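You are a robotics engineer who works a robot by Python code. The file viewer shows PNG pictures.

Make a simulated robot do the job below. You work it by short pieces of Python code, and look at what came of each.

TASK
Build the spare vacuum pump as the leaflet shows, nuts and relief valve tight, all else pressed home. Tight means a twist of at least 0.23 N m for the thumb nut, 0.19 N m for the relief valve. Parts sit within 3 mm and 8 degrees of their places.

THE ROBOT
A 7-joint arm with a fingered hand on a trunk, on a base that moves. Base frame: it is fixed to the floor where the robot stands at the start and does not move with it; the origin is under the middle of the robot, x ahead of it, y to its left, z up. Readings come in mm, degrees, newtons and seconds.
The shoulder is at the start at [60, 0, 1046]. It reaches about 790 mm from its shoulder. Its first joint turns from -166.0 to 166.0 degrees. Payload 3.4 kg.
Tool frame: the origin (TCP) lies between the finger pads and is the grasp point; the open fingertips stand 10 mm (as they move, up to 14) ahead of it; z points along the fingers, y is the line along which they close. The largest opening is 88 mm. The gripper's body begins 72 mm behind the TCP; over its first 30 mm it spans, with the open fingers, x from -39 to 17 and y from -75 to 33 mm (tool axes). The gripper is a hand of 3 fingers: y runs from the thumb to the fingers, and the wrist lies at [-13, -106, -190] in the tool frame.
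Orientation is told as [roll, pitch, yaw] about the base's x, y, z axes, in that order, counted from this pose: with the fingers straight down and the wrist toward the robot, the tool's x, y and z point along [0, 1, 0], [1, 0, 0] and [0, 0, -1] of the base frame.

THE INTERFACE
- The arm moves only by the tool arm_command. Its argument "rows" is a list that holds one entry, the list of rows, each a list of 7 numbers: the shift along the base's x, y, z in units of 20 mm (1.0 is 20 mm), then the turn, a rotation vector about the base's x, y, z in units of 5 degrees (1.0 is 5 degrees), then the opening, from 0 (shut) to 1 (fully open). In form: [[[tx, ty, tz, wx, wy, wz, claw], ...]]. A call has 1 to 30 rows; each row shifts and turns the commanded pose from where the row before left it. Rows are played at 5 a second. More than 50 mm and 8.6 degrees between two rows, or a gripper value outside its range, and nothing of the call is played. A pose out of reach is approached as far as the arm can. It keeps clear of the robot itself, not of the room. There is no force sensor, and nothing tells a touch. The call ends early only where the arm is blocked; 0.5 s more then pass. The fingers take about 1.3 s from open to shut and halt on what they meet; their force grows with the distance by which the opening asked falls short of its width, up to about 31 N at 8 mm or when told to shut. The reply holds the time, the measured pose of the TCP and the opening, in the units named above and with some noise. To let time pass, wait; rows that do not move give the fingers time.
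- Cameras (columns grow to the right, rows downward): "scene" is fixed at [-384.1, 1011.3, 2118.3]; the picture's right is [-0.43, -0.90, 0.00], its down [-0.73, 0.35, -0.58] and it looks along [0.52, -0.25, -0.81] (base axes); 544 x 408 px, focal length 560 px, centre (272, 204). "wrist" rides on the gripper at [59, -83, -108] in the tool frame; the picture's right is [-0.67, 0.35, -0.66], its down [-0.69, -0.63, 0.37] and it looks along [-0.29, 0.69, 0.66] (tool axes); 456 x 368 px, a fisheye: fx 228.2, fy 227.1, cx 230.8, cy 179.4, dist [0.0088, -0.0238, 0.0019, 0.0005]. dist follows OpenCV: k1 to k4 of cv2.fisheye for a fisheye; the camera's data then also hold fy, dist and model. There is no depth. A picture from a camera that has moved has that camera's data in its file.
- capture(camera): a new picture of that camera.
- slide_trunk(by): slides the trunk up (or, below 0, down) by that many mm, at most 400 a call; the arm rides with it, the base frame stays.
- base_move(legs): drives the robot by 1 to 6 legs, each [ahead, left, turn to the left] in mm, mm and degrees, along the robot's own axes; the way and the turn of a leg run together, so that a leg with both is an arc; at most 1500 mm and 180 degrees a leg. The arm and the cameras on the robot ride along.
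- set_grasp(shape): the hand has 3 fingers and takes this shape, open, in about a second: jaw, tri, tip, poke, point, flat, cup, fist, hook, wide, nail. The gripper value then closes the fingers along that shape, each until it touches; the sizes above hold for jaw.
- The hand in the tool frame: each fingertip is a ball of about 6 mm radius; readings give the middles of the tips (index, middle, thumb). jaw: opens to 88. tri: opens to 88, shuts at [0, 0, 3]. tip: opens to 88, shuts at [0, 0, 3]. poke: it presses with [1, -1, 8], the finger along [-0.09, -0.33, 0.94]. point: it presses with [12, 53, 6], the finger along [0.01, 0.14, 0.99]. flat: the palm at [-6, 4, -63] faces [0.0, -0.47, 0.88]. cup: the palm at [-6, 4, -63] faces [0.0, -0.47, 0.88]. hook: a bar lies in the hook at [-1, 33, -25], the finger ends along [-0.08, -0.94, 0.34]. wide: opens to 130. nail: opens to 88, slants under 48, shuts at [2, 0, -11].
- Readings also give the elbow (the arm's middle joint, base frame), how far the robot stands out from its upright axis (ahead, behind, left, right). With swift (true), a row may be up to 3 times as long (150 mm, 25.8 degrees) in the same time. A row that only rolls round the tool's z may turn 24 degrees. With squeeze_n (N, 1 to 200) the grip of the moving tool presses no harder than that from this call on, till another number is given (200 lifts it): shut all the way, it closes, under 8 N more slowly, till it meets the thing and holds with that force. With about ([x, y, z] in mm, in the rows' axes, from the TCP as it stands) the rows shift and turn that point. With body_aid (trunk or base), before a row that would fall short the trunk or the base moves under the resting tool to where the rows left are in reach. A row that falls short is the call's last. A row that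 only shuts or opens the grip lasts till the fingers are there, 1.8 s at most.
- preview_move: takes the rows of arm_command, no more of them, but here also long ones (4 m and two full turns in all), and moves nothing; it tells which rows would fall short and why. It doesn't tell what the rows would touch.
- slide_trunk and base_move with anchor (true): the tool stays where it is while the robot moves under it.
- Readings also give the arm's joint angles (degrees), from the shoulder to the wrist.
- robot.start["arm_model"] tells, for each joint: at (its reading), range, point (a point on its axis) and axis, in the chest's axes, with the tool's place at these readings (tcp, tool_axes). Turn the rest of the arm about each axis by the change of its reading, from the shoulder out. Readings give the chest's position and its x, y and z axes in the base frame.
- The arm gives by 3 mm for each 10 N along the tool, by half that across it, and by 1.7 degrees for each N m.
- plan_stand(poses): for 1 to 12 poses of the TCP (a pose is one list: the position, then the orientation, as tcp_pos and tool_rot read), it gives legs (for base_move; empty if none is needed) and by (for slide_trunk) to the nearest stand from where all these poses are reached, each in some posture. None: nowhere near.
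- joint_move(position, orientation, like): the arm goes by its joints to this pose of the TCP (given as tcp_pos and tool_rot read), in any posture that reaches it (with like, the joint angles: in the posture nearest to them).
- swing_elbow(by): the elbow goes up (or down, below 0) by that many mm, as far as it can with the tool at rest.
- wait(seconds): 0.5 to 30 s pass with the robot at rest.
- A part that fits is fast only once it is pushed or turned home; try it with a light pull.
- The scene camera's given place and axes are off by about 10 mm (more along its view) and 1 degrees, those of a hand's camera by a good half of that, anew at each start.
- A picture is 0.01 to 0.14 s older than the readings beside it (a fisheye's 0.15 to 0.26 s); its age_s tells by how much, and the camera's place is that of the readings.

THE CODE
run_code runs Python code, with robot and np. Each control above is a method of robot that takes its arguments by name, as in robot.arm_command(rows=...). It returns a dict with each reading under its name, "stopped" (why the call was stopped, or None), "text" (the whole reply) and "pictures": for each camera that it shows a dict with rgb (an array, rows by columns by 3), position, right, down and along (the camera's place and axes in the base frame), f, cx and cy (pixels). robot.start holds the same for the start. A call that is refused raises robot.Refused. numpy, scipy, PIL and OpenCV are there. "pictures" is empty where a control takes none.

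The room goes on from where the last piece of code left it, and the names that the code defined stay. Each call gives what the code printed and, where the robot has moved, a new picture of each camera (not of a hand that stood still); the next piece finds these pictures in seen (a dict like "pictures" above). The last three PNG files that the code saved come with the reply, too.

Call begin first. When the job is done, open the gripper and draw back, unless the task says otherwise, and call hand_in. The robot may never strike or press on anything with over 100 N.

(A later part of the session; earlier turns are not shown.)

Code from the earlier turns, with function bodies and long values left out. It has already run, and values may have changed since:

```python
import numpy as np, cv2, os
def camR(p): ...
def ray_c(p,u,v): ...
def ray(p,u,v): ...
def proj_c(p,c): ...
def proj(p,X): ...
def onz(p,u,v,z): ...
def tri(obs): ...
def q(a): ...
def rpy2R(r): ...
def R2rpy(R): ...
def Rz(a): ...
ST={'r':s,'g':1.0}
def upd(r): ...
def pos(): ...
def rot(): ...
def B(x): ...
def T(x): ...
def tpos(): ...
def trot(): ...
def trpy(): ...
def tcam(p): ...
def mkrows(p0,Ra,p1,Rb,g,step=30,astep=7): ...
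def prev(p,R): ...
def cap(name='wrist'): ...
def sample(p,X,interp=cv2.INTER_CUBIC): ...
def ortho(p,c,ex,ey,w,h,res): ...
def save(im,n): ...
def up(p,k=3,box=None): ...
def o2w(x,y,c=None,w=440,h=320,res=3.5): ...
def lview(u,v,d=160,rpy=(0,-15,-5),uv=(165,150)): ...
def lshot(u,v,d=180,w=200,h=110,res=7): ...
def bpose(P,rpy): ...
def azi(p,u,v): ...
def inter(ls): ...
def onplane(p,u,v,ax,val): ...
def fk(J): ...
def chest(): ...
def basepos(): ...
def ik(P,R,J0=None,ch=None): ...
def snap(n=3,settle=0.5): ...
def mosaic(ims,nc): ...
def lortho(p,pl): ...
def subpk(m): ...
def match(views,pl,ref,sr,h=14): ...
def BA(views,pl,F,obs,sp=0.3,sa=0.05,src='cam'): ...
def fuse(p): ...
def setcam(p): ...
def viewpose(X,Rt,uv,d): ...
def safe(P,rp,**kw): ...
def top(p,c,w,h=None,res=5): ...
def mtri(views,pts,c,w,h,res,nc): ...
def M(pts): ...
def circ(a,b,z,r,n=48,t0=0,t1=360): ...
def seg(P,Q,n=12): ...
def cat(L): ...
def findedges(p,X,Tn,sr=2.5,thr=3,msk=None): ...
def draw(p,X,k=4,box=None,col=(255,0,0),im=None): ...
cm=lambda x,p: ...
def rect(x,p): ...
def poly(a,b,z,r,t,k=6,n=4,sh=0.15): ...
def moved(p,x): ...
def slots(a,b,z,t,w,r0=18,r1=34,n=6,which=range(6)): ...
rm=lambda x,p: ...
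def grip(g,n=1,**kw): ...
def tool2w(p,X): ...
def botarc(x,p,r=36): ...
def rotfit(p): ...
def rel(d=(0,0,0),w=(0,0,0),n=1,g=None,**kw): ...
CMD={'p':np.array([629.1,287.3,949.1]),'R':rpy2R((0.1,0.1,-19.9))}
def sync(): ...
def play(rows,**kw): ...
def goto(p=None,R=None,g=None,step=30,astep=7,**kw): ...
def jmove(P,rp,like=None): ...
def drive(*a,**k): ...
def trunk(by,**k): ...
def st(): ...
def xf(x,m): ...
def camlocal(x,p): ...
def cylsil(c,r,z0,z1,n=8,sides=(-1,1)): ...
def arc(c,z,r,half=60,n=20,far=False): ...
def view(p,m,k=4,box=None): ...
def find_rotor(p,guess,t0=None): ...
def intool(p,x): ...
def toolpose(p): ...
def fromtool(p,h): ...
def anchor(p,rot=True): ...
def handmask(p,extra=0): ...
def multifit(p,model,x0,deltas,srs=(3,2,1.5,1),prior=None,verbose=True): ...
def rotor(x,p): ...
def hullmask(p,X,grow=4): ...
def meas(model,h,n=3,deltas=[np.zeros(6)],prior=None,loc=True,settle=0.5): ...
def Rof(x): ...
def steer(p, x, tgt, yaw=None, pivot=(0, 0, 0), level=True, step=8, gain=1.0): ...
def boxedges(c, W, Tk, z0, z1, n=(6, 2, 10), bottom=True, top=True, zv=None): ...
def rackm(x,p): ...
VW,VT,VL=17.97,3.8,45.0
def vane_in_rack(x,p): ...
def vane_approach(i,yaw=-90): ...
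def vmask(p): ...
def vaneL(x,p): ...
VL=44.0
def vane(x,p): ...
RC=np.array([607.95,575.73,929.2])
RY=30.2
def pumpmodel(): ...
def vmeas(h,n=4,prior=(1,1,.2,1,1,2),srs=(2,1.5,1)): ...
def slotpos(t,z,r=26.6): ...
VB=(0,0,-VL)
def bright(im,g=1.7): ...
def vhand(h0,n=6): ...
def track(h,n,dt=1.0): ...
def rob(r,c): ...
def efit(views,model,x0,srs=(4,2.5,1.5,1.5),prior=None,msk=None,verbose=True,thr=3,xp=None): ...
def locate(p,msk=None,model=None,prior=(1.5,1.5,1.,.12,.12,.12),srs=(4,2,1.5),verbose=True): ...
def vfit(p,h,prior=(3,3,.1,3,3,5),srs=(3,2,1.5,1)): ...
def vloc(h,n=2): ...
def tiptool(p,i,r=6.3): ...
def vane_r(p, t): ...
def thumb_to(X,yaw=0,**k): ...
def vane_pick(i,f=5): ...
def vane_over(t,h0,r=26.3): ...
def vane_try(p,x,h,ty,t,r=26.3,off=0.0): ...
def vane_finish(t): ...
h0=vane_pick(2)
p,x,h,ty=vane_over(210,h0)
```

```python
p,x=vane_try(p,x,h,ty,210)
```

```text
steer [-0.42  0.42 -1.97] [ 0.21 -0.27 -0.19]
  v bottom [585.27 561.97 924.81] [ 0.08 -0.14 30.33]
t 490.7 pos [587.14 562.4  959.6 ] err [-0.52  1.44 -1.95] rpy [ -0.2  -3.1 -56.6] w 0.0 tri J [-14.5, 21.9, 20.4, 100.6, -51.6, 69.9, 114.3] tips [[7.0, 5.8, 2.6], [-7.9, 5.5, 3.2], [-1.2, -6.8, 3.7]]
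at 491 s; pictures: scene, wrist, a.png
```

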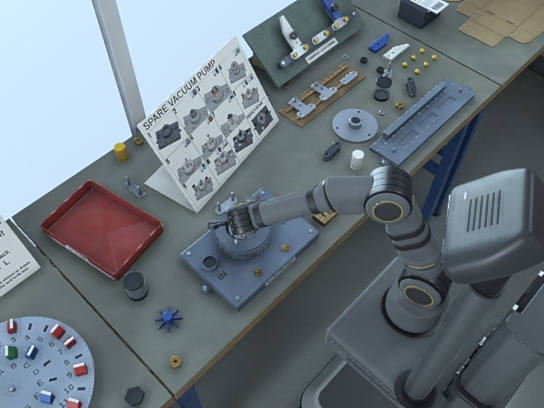

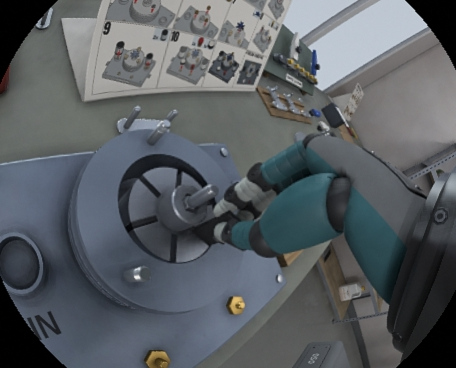

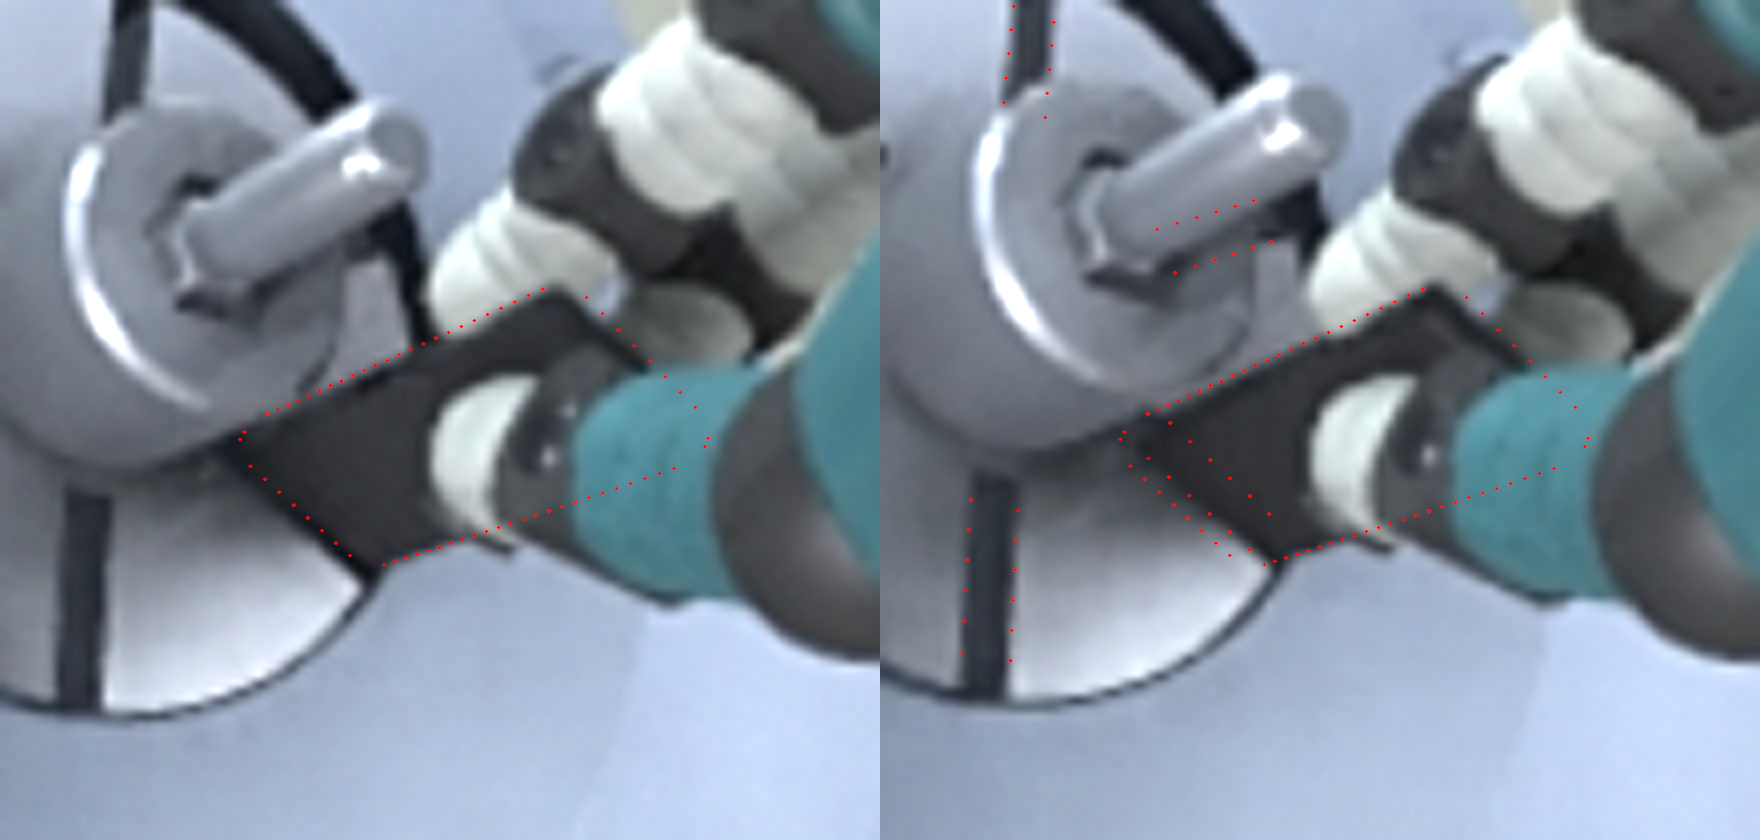

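```python
vane_finish(210); os.replace('a.png','c.png')
h0=vane_pick(3); p,x,h,ty=vane_over(30,h0); save(bright(ST['im']),'b.png')
if abs(h[0][2]+8)<2 and np.abs(x[3:5]).max()<2: p,x=vane_try(p,x,h,ty,30)
```

```text
t 492.3 pos [587.22 562.9  942.8 ] err [-0.44  1.94 -1.75] rpy [ -0.2  -2.9 -56.5] w 0.0 tri J [-15.0, 23.5, 19.9, 101.6, -52.7, 68.3, 116.4] tips [[7.4, 5.2, 3.5], [-7.9, 5.5, 3.2], [-1.2, -6.8, 3.7]]
  loc [-0.48 -0.66  0.4   0.03 -0.02 -0.06] n 246 med 0.13
  mfit [511.35 279.17 901.23   0.73   1.02  -0.02] 287
h0 [-2.24 -1.33 -7.11] [[7.0, 1.9, 3.3], [-7.5, 4.5, 3.1], [-0.8, -7.5, 2.1]]
  vane in tool [-1.98  0.1  -7.12] [-2.84 -3.16 36.75] [ 1.21  4.03 84.71]
  vane in tool [-2.01  0.02 -7.12] [-2.72 -3.22 36.75] [ 3.02  2.55 84.23]
  v bottom [632.66 588.01 944.46] [ 0.01 -0.2  29.99]
  steer [-1.85  0.97 -8.47] [-0.01  0.2   0.21]
  v bottom [629.99 589.78 936.88] [ 0.05 -0.25 29.95]
  steer [ 0.85 -0.78 -5.39] [-0.05  0.25  0.25]
  v bottom [629.88 589.28 931.11] [-0.09  0.22 30.22]
[630.68 588.96 931.  ]
t 521.1 pos [632.48 590.28 967.8 ] err [ 0.78  0.3  -0.28] rpy [  0.5  -4.1 -53.9] w 0.0 tri J [-22.4, 30.3, 12.8, 86.2, -51.2, 71.1, 108.5] tips [[7.4, 3.4, 3.2], [-8.2, 4.3, 4.1], [-0.8, -7.5, 2.1]]
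  steer [ 0.66 -0.38 -1.8 ] [ 0.09 -0.22 -0.02]
  v bottom [630.71 587.81 924.91] [-0.09  0.26 30.22]
t 523.8 pos [633.85 589.66 960.5 ] err [ 1.5   0.06 -1.27] rpy [  0.5  -4.1 -53.9] w 0.0 tri J [-22.3, 30.7, 12.6, 86.8, -51.5, 70.3, 109.1] tips [[7.4, 3.4, 3.2], [-8.2, 4.3, 4.1], [-0.8, -7.5, 2.1]]
at 524 s; pictures: scene, wrist, c.png, b.png, a.png
```

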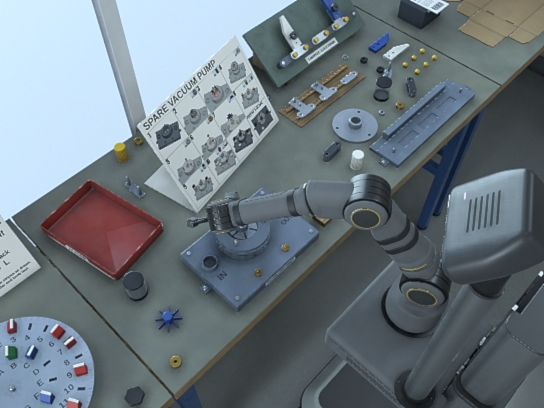

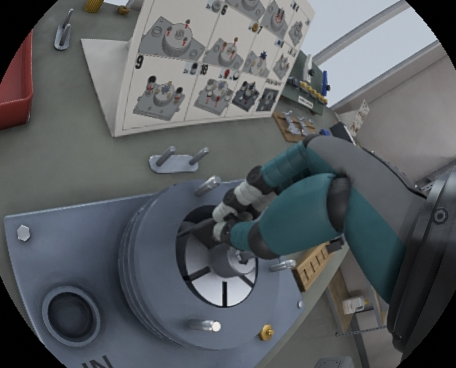

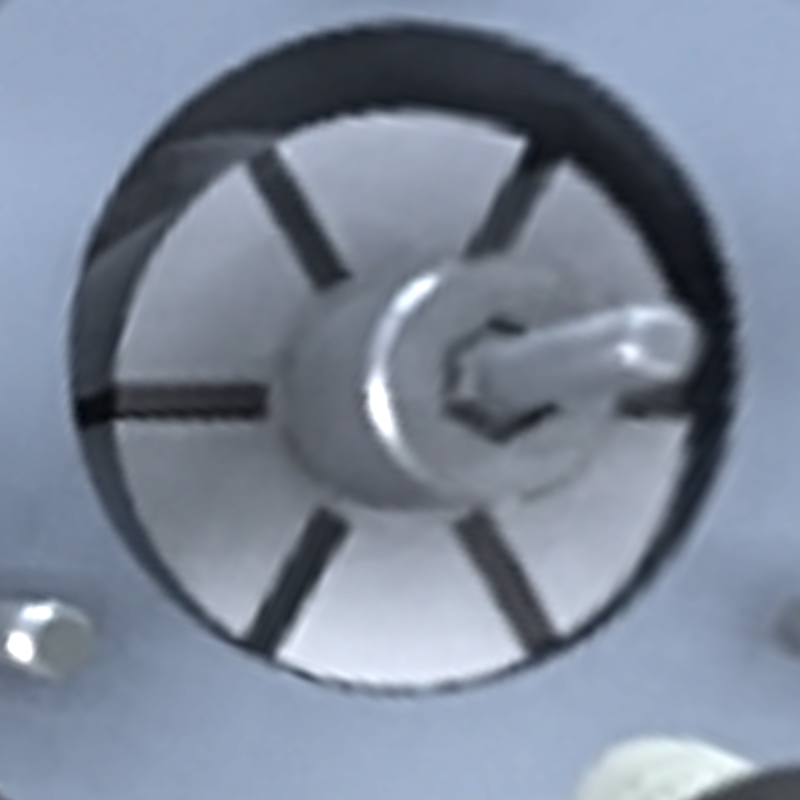

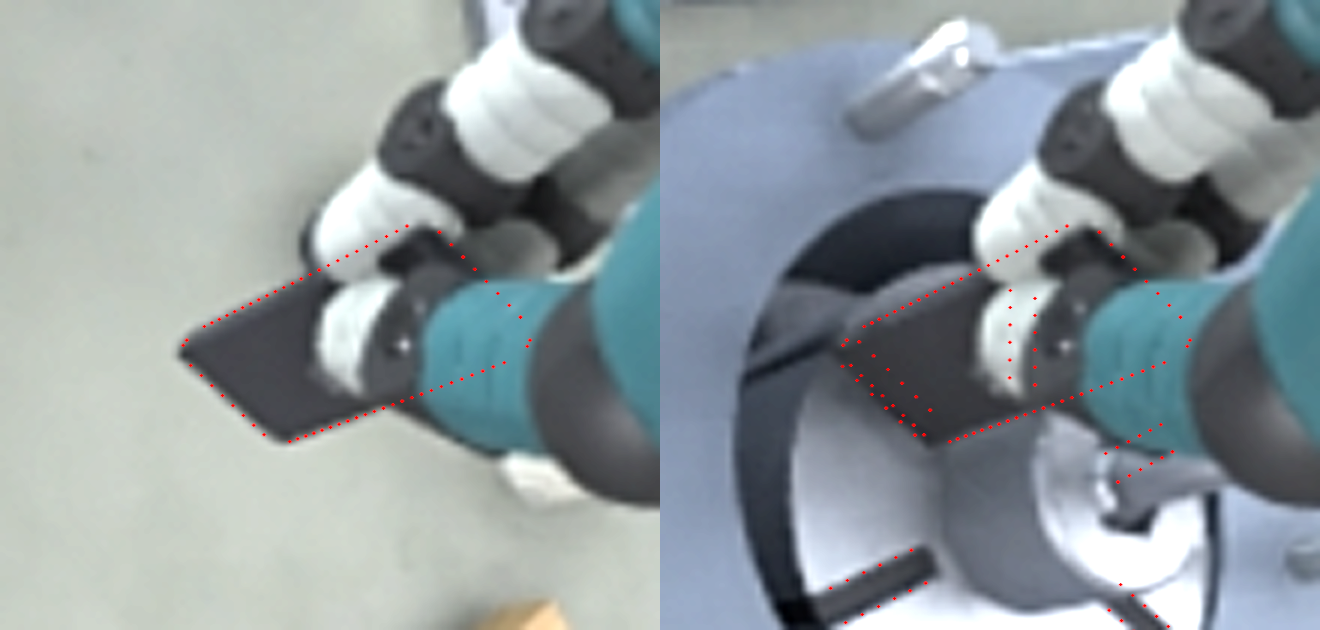

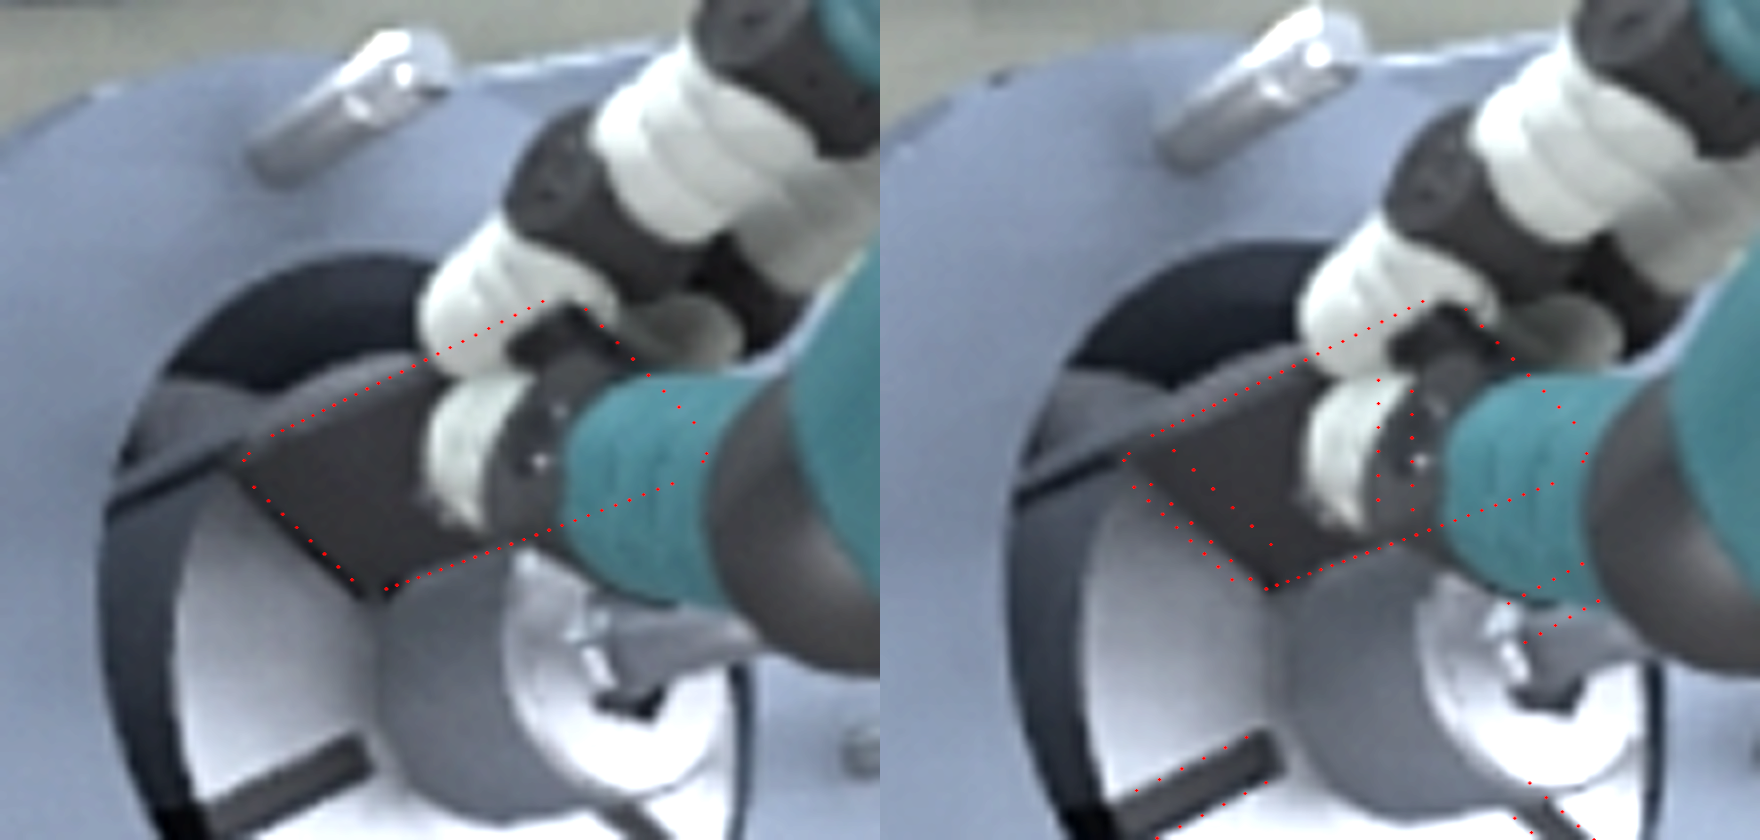

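```python
vane_finish(30); os.replace('a.png','c.png')
h0=vane_pick(4); p,x,h,ty=vane_over(150,h0); save(bright(ST['im']),'b.png')
```

```text
t 525.5 pos [634.23 588.99 943.6 ] err [ 1.88 -0.62 -1.17] rpy [  0.5  -4.1 -53.9] w 0.0 tri J [-20.9, 32.4, 14.4, 87.8, -53.5, 69.2, 111.6] tips [[7.4, 3.4, 3.2], [-8.2, 4.3, 4.1], [-0.8, -7.5, 2.1]]
  loc [ 0.1  -0.67  0.2   0.04 -0.13 -0.06] n 208 med 0.11
  mfit [511.54 249.23 901.27   0.77   0.96  -0.1 ] 174
h0 [ 1.19 -0.66 -6.3 ] [[7.9, 5.9, 4.3], [-6.8, 4.6, 4.3], [-0.1, -7.3, 2.7]]
  vane in tool [-0.86 -0.34 -6.31] [ 1.63 -2.75 37.55] [ 1.37  3.89 85.93]
  vane in tool [-0.21 -0.37 -6.3 ] [-0.52 -4.12 37.54] [-4.39  2.12 84.35]
  v bottom [585.21 586.89 946.43] [  0.02  -0.21 150.4 ]
  steer [  0.06   1.92 -10.43] [-0.02  0.21 -0.2 ]
  v bottom [585.21 588.78 936.08] [  0.04  -0.21 150.44]
  steer [ 0.06  0.04 -4.58] [-0.04  0.21 -0.24]
  v bottom [585.05 588.3  931.49] [ -0.4    0.13 149.85]
[585.13 588.8  931.  ]
t 556.3 pos [584.85 591.12 969.  ] err [-0.54 -0.58  1.26] rpy [ 0.3 -4.6 65.5] w 0.1 tri J [3.6, 15.4, 9.9, 107.4, 48.9, 45.6, -91.2] tips [[6.9, 6.6, 3.2], [-6.8, 4.6, 4.3], [-0.2, -7.4, 2.1]]
at 556 s; pictures: scene, wrist, c.png, b.png
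```

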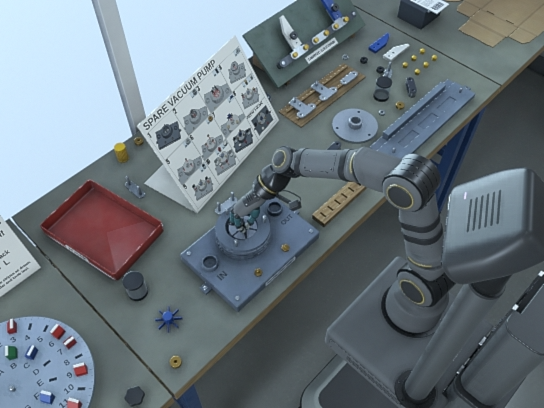

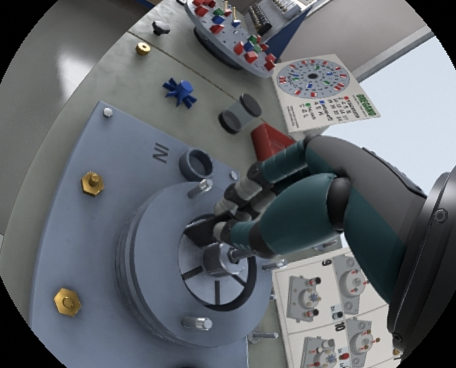

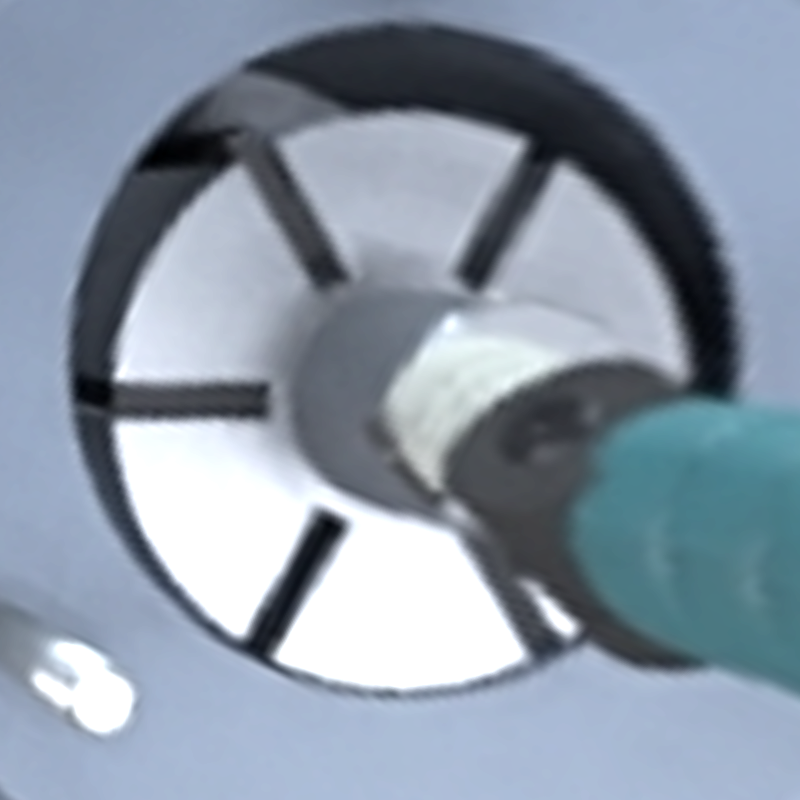

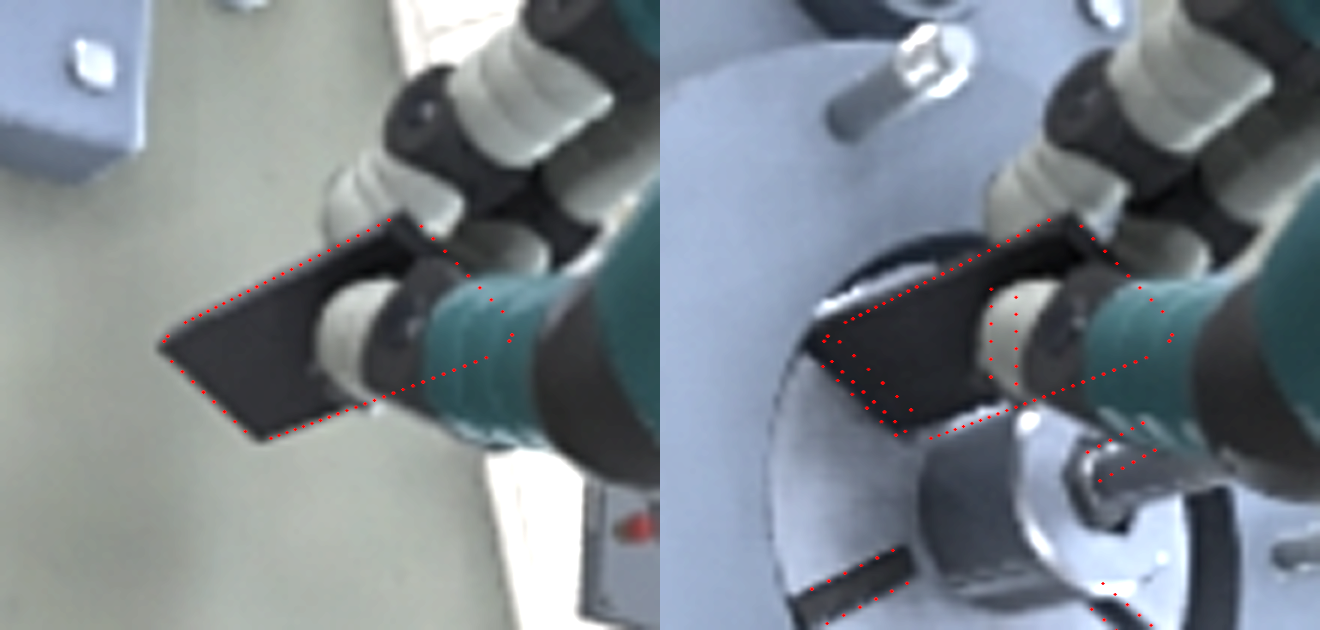

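```python
def vane_re(h,t,ty,r=26.3):
    u=Rz(t)@[1,0,0]; v=CMD['R']@[0,1,0]; v[2]=0
    goto(CMD['p']+[0,0,26],step=8); goto(CMD['p']+u*26+v*4,step=8); z0=h[0][2]
    p,x,h=vhand(h,5); im=view(p,vane(x,p),6,[160,175,270,280]); p,x=vloc(h,1)
    steer(p,x,slotpos(t,957,r),ty,VB,step=8); goto(CMD['p']-[0,0,21],step=7); p,x=vloc(h); steer(p,x,slotpos(t,931.5,r),ty,VB,step=3); p,x=vloc(h,4); print(slotpos(t,931,r))
    ST['im']=np.hstack([im,view(p,cat([vane(x,p),slots(*RC,RY,4.58)]),6,[160,175,270,280])]); return p,x,h
p,x,h=vane_re(h,150,ty); save(bright(ST['im']),'b.png')
```

```text
vane in tool [-0.76 -0.57 -6.33] [ 1.52 -3.3  37.53] [ 2.68  3.03 83.8 ]
  v bottom [561.98 606.18 958.09] [  2.56   3.05 149.25]
  steer [ 21.12 -15.69  -1.04] [-2.53 -3.07  0.95]
  v bottom [585.36 589.42 935.65] [ -0.02  -0.06 150.26]
  steer [-0.19 -0.64 -4.15] [ 0.02  0.06 -0.06]
  v bottom [584.64 589.29 931.08] [ -0.05  -0.02 150.28]
[585.13 588.8  931.  ]
at 564 s; pictures: scene, wrist, b.png
```

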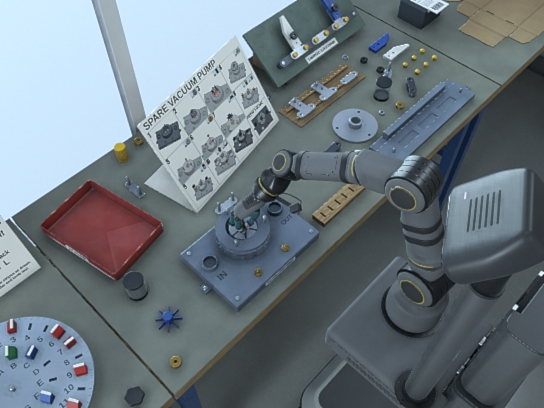

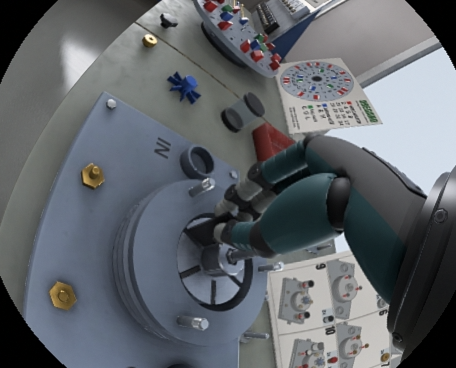

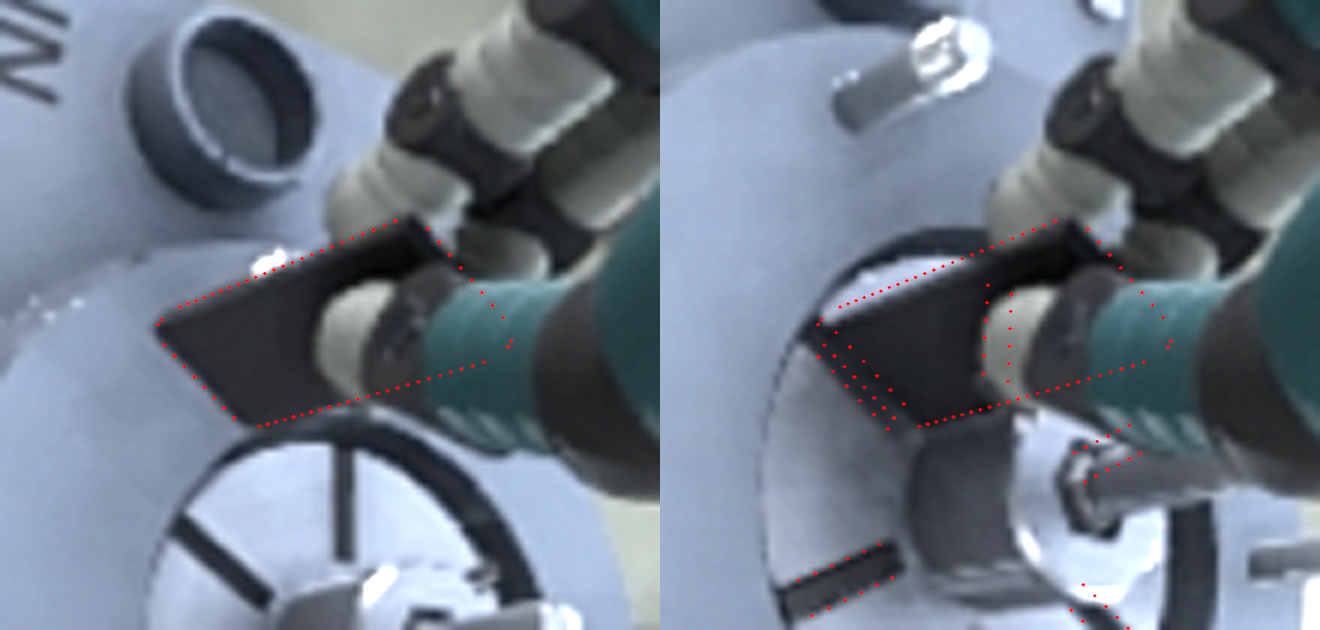

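```python
p,x=vane_try(p,x,h,ty,150,r=27.2)
```

```text
steer [-0.28 -0.07 -1.78] [ 0.05  0.02 -0.08]
  v bottom [584.21 589.64 925.12] [ -0.12  -0.01 150.28]
t 567.0 pos [584.77 591.47 962.4 ] err [-0.42 -0.45  1.13] rpy [-3.1 -3.5 66.8] w 0.1 tri J [3.1, 14.5, 10.8, 109.5, 48.5, 42.1, -93.5] tips [[6.9, 6.6, 3.2], [-7.7, 3.9, 2.9], [-1.2, -8.0, 3.4]]
at 567 s; pictures: scene, wrist, a.png
```

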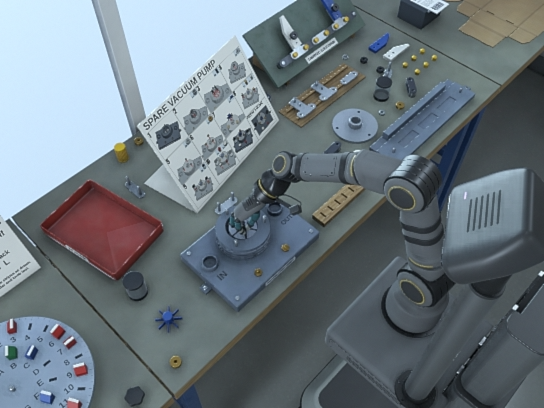

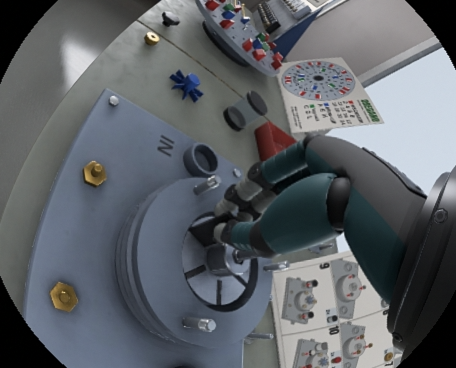

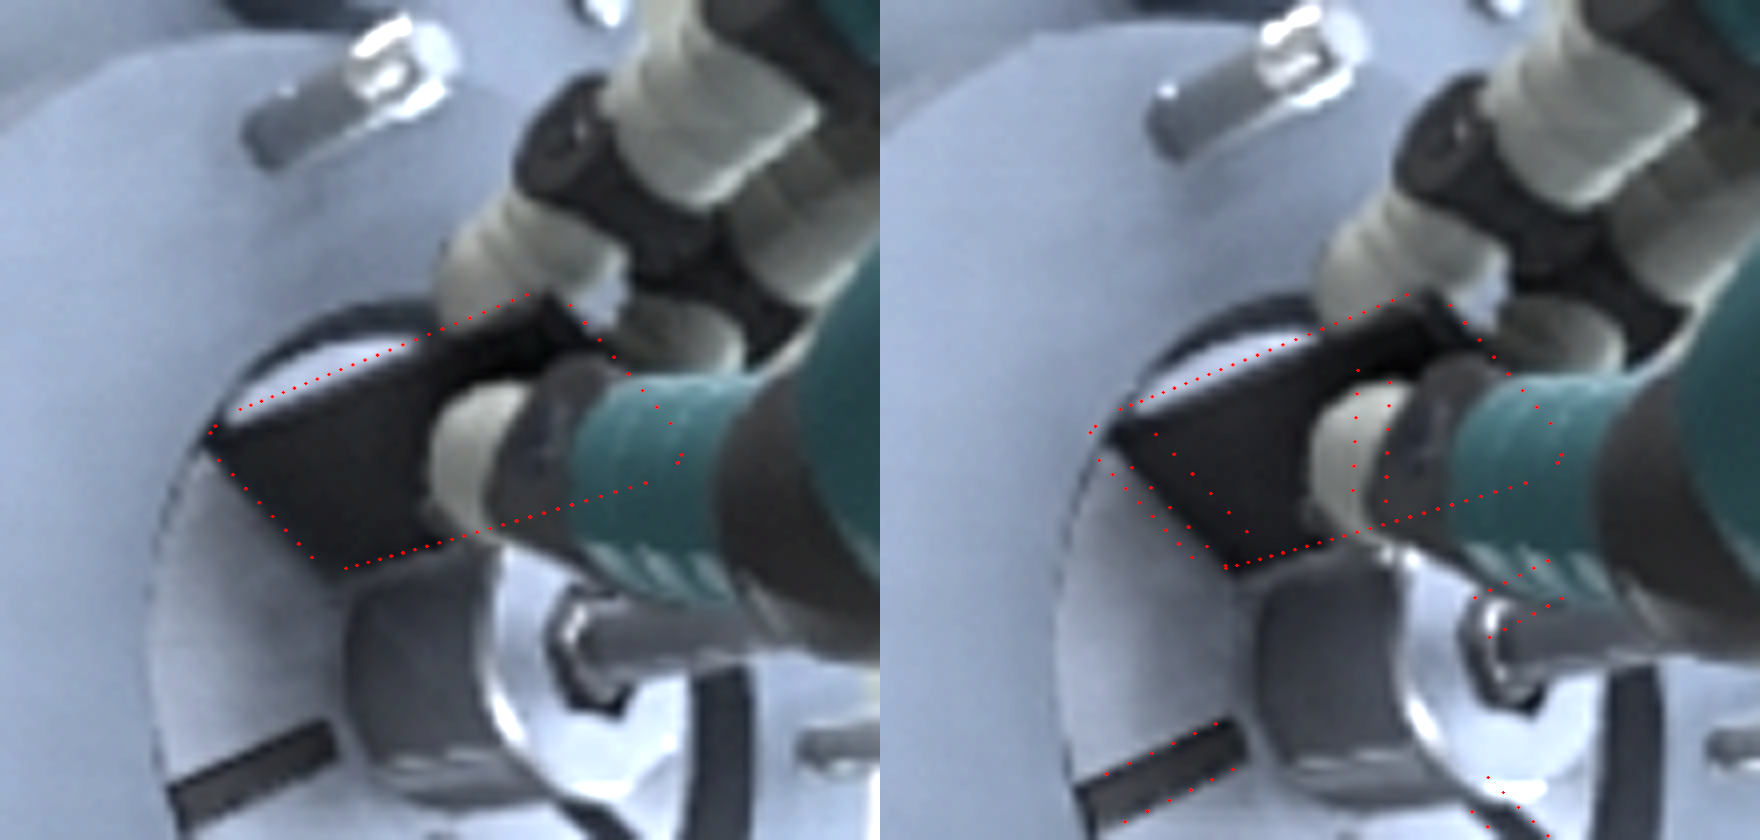

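```python
vane_finish(150); os.replace('a.png','c.png')
h0=vane_pick(5); p,x,h,ty=vane_over(330,h0,r=26.8); save(bright(ST['im']),'b.png')
```

```text
t 568.6 pos [584.98 589.47 945.8 ] err [-0.2  -2.45  1.53] rpy [-3.  -3.8 66.8] w 0.1 tri J [3.7, 16.4, 11.3, 110.4, 50.3, 40.2, -96.5] tips [[6.9, 6.6, 3.2], [-7.9, 5.2, 2.9], [-1.2, -8.0, 3.4]]
  loc [ 0.08  0.26  0.79 -0.12  0.03  0.01] n 222 med 0.14
  mfit [512.26 219.16 901.21   0.94   1.41   0.18] 264
h0 [-0.04  1.21 -5.23] [[7.8, 3.4, 4.2], [-7.1, 3.8, 2.7], [-0.3, -8.6, 2.8]]
  vane in tool [-0.18  2.46 -5.24] [-2.73 -1.29 38.52] [-5.43  2.74 95.25]
  vane in tool [-4.37  1.92 -5.24] [ 0.65 -4.61 37.98] [-4.3   9.99 95.9 ]
  v bottom [632.13 563.74 946.18] [ -0.23  -0.19 150.25]
  steer [ -0.8   -1.47 -10.16] [ 0.23  0.19 -0.05]
  v bottom [630.86 562.65 936.28] [  0.17   0.12 150.26]
  steer [ 0.26 -0.12 -4.79] [-0.17 -0.12 -0.06]
  v bottom [631.41 562.64 931.91] [  0.15   0.16 150.28]
[631.21 562.41 931.  ]
t 601.2 pos [626.72 564.04 968.5 ] err [-0.29  1.92  0.38] rpy [-6.4 -8.8 54.8] w 0.0 tri J [51.3, 29.2, 64.9, 109.3, 12.1, 22.4, -63.8] tips [[8.2, 3.4, 4.0], [-7.5, 4.6, 4.0], [-0.3, -8.6, 2.8]]
at 601 s; pictures: scene, wrist, c.png, b.png
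```

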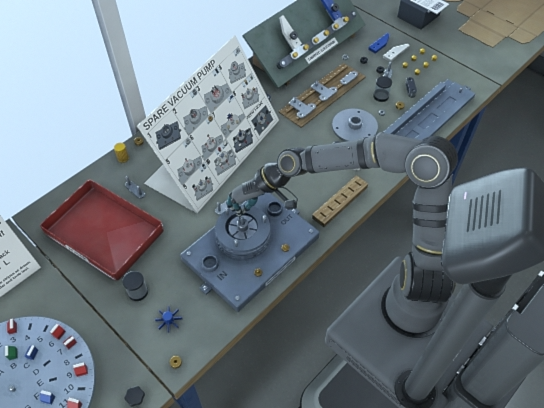

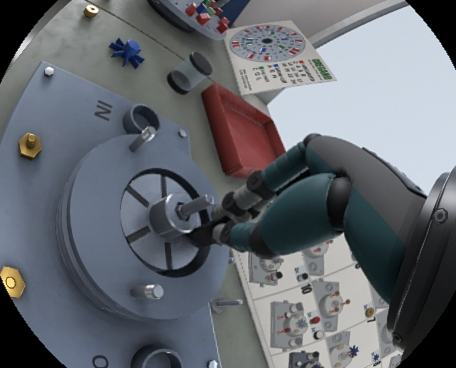

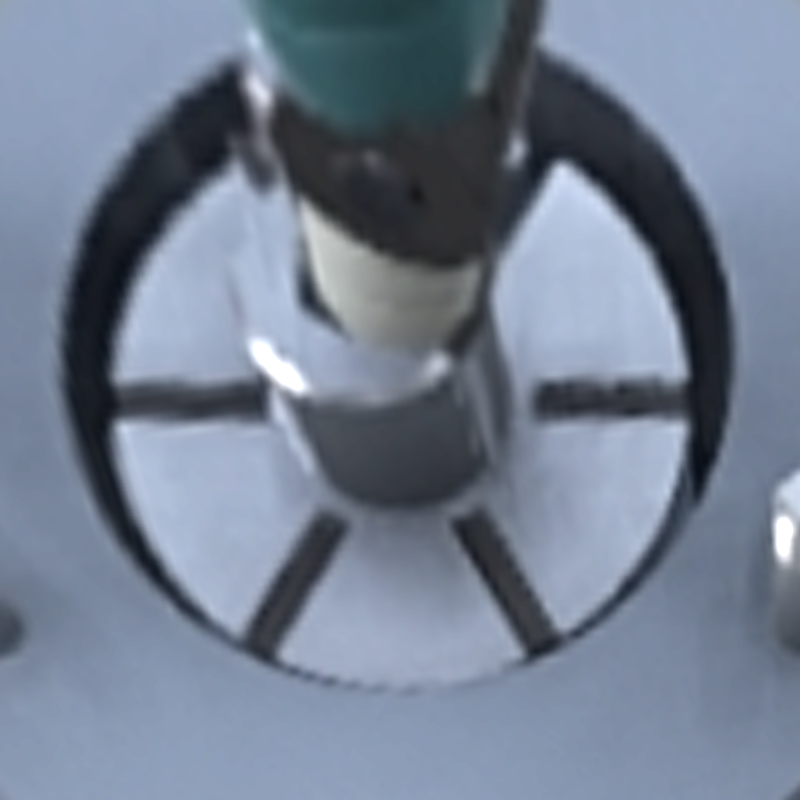

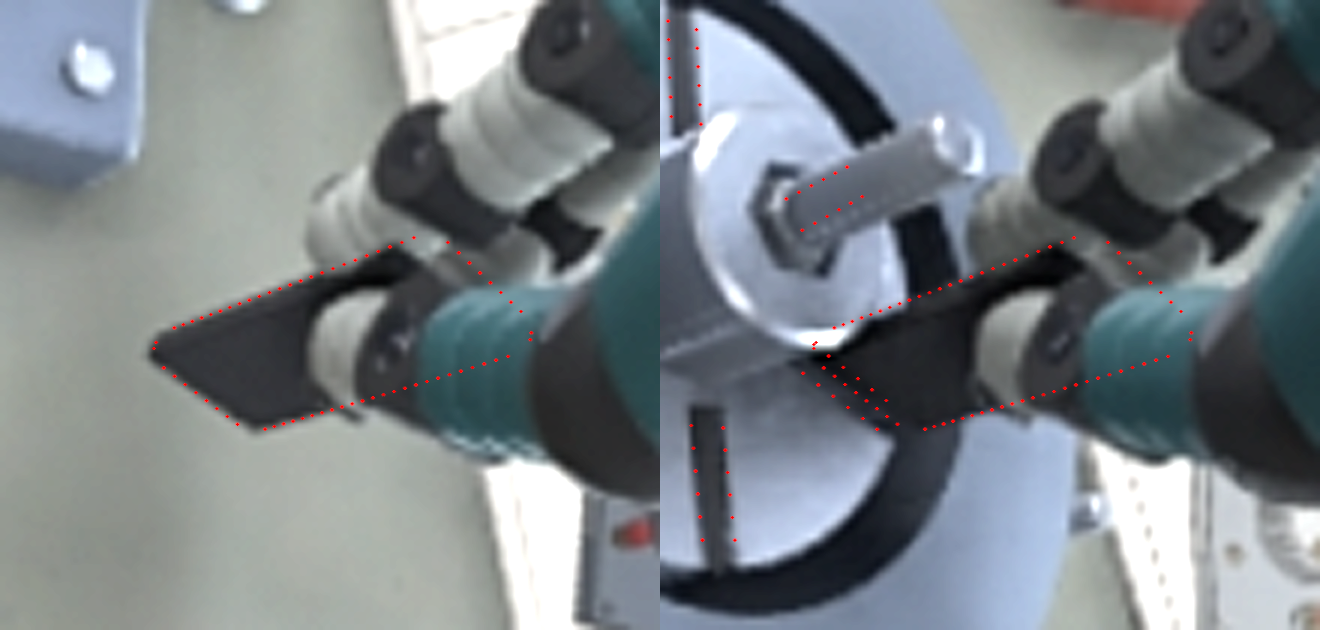

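```python
goto(CMD['p']+[0,0,60],step=8); goto([640,370,1030],(0,0,50),step=25)
p=snap(8); print(p['tips'].tolist())
def vane_nt(x,p): return xf(x,boxedges(camlocal(x,p),VW,VT,-VL,0,n=(10,3,24),top=False,zv=(-VL+1.5,-8)))
Rv=rpy2R((0,0,0)).T@Rz(90)
for z in(-7,-5,-3,-1,1):
    h_=(np.array([0,-2,z]),Rv); x=efit([p],vane_nt,fromtool(p,h_),srs=(4,3,2,1.5,1),msk=vmask(p),prior=[3,3,.05,5,5,8]); h2=intool(p,x); print(z,h2[0],h2[0]+h2[1]@VB)
save(bright(np.hstack([up(p,9,[170,185,270,270]),view(p,vane(x,p),9,[170,185,270,270])])),'a.png')
```

```text
[[8.2, 3.4, 4.0], [-7.5, 4.6, 4.0], [0.3, -8.5, 2.7]]
  fit [ 638.2   367.72 1038.29   -1.34    2.19  149.1 ] n 52 med 0.08
-7 [-0.75 -2.82 -7.  ] [ 0.13 -4.76 36.95]
  fit [ 638.35  367.71 1036.29   -0.93    0.62  148.28] n 52 med 0.06
-5 [-0.86 -2.74 -5.  ] [-0.7  -3.66 38.99]
  fit [ 638.35  367.64 1034.29   -0.45   -1.1   147.44] n 53 med 0.05
-3 [-0.89 -2.79 -3.  ] [-1.51 -2.58 41.  ]
  fit [ 638.36  367.58 1032.29    0.03   -2.77  146.63] n 54 med 0.07
-1 [-0.93 -2.84 -1.  ] [-2.29 -1.53 42.96]
  fit [ 638.5   367.55 1030.29    0.45   -4.23  145.88] n 55 med 0.08
1 [-1.04 -2.78  1.  ] [-3.05 -0.5  44.9 ]
at 606 s; pictures: scene, wrist, a.png
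```

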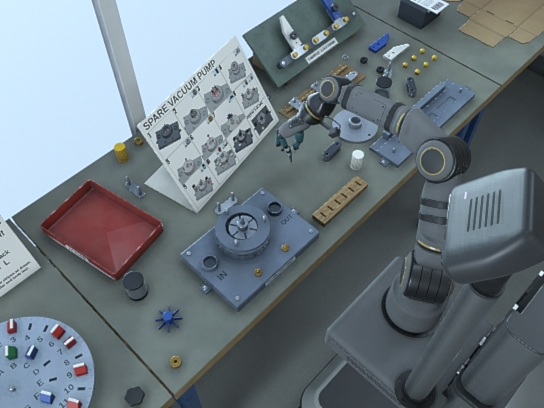

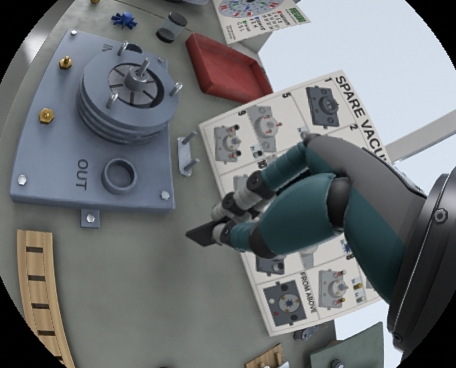

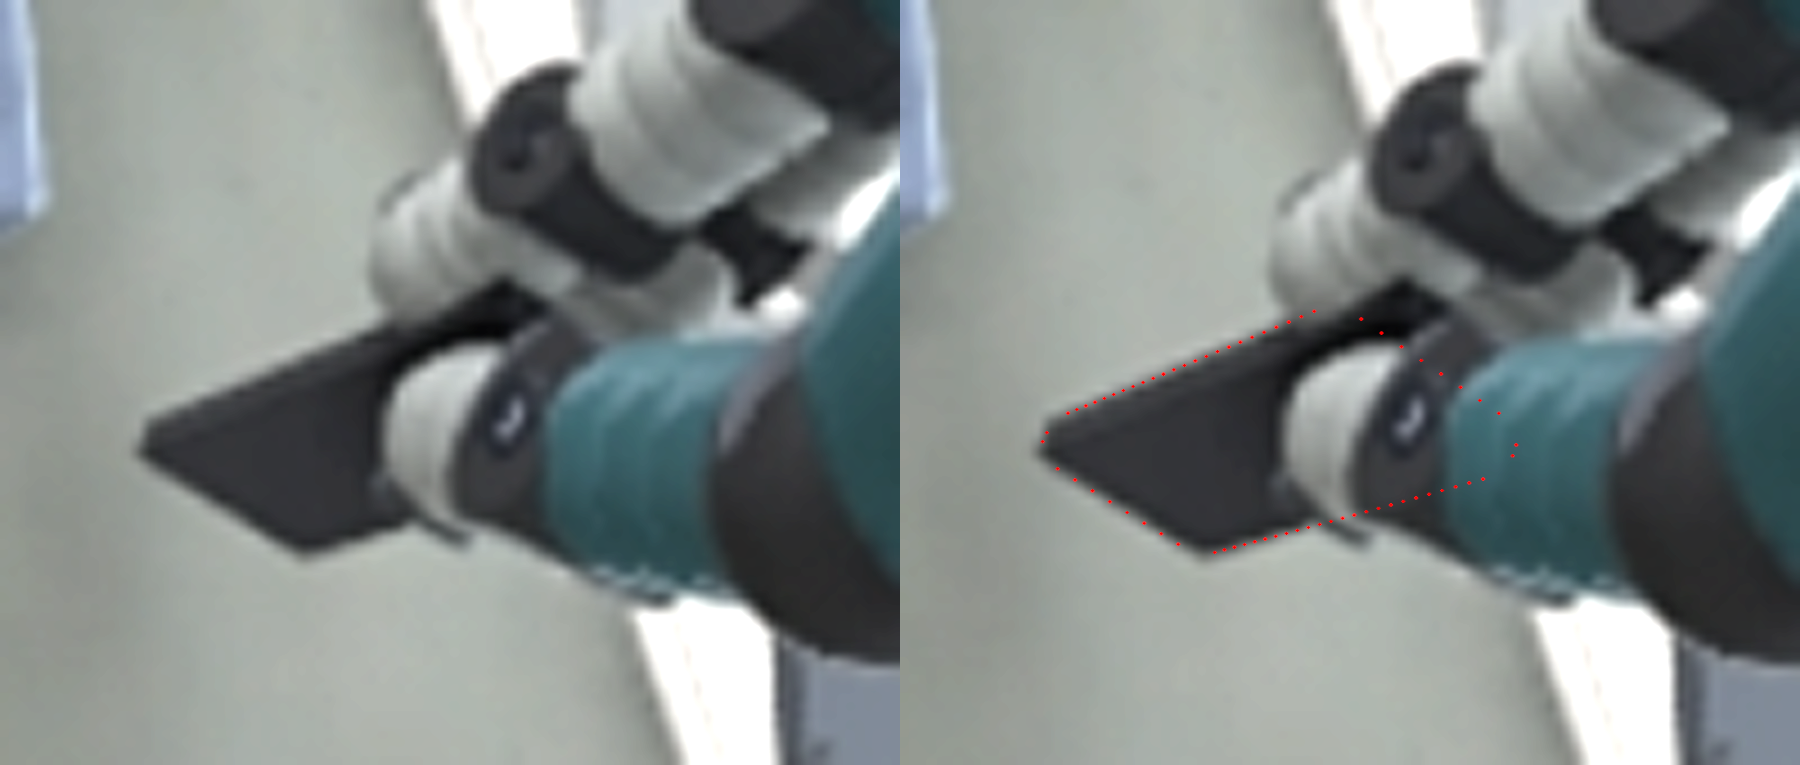

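```python
h_=(np.array([-0.9,-2.7,-5.2]),Rv); x=efit([p],vane_nt,fromtool(p,h_),srs=(4,3,2,1.5,1),msk=vmask(p),prior=[3,3,.05,5,5,8]); h=intool(p,x)
t=330;r_=26.8;ty=150.2; Rd=Rz(ty)@h[1].T; P=slotpos(t,990,r_)-Rd@(h[0]+h[1]@VB)
goto(P,Rd,step=25); goto(P-[0,0,45],step=12)
p,x=vloc(h); steer(p,x,slotpos(t,936,r_),ty,VB,step=4); p,x=vloc(h); steer(p,x,slotpos(t,931.5,r_),ty,VB,step=3); p,x=vloc(h,4); print(slotpos(t,931,r_)); st()
save(bright(view(p,cat([vane(x,p),slots(*RC,RY,4.58)]),8,[160,175,270,280])),'b.png')
```

```text
fit [ 638.32  367.7  1036.5    -0.94    0.77  148.36] n 52 med 0.06
  v bottom [631.46 564.82 946.85] [ -0.36  -0.13 150.19]
  steer [ -0.17  -2.65 -10.83] [0.36 0.13 0.01]
  v bottom [631.86 561.98 936.11] [ -0.02   0.16 150.2 ]
  steer [-0.76  0.42 -4.61] [ 0.02 -0.16  0.  ]
  v bottom [631.12 563.17 931.4 ] [  0.24  -0.15 150.17]
[631.21 562.41 931.  ]
t 612.9 pos [632.91 567.17 969.1 ] err [1.5  4.21 0.68] rpy [-0.3 -1.6 51.9] w 0.0 tri J [41.1, 30.5, 57.1, 100.3, 2.5, 32.9, -47.9] tips [[8.2, 3.4, 4.0], [-7.5, 4.6, 4.0], [0.3, -8.5, 2.7]]
at 613 s; pictures: scene, wrist, b.png
```

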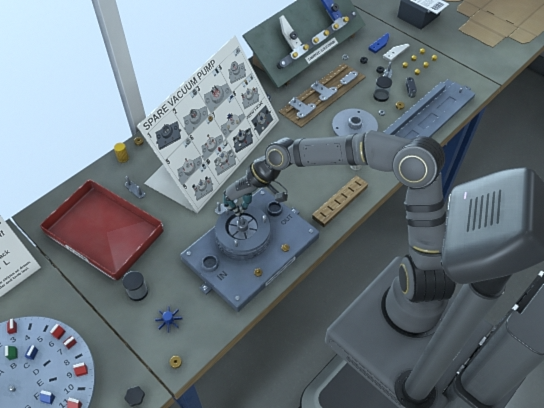

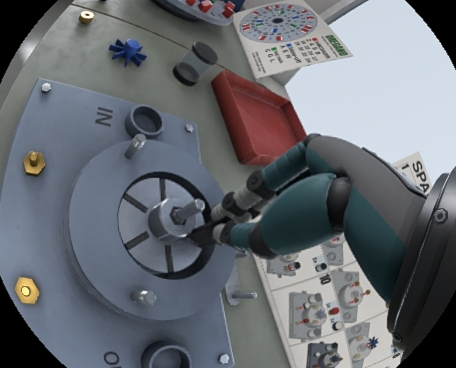

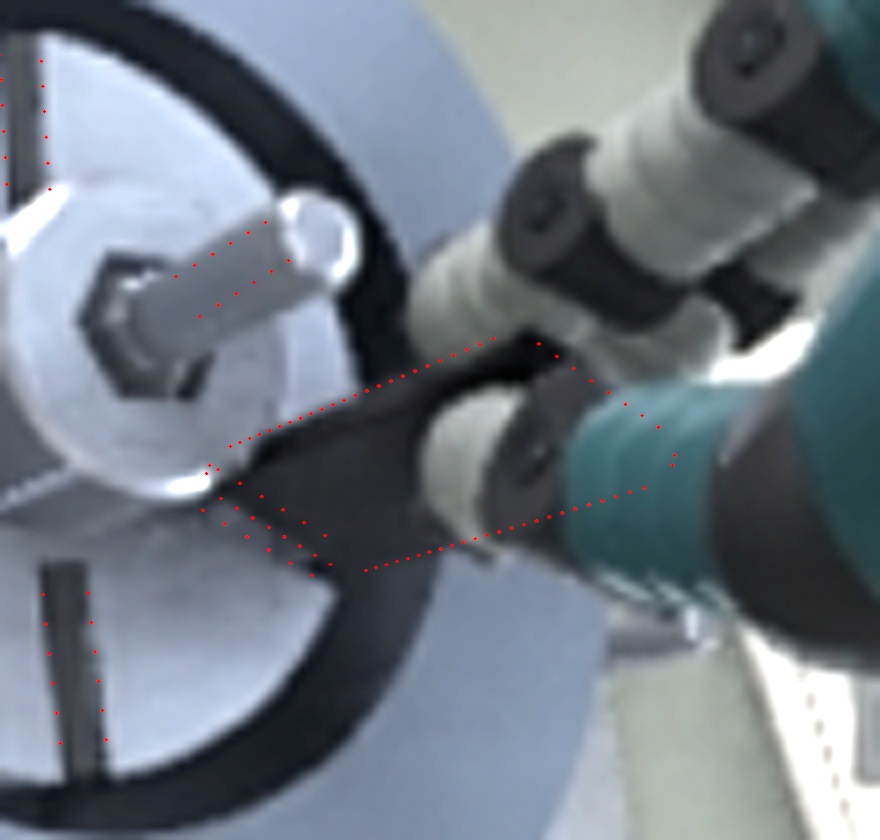

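```python
p,x=vane_try(p,x,h,ty,330,r=26.8)
```

```text
steer [ 0.19 -0.6  -2.11] [-0.24  0.15  0.03]
  v bottom [631.09 562.01 924.43] [ -0.13   0.17 150.15]
t 615.6 pos [632.24 565.39 962.3 ] err [0.65 3.03 0.49] rpy [-0.3 -1.1 51.7] w 0.0 tri J [40.3, 31.1, 56.1, 100.4, 1.9, 32.5, -47.7] tips [[8.2, 3.4, 4.0], [-7.5, 4.6, 4.0], [0.3, -8.5, 2.7]]
at 616 s; pictures: scene, wrist, a.png
```

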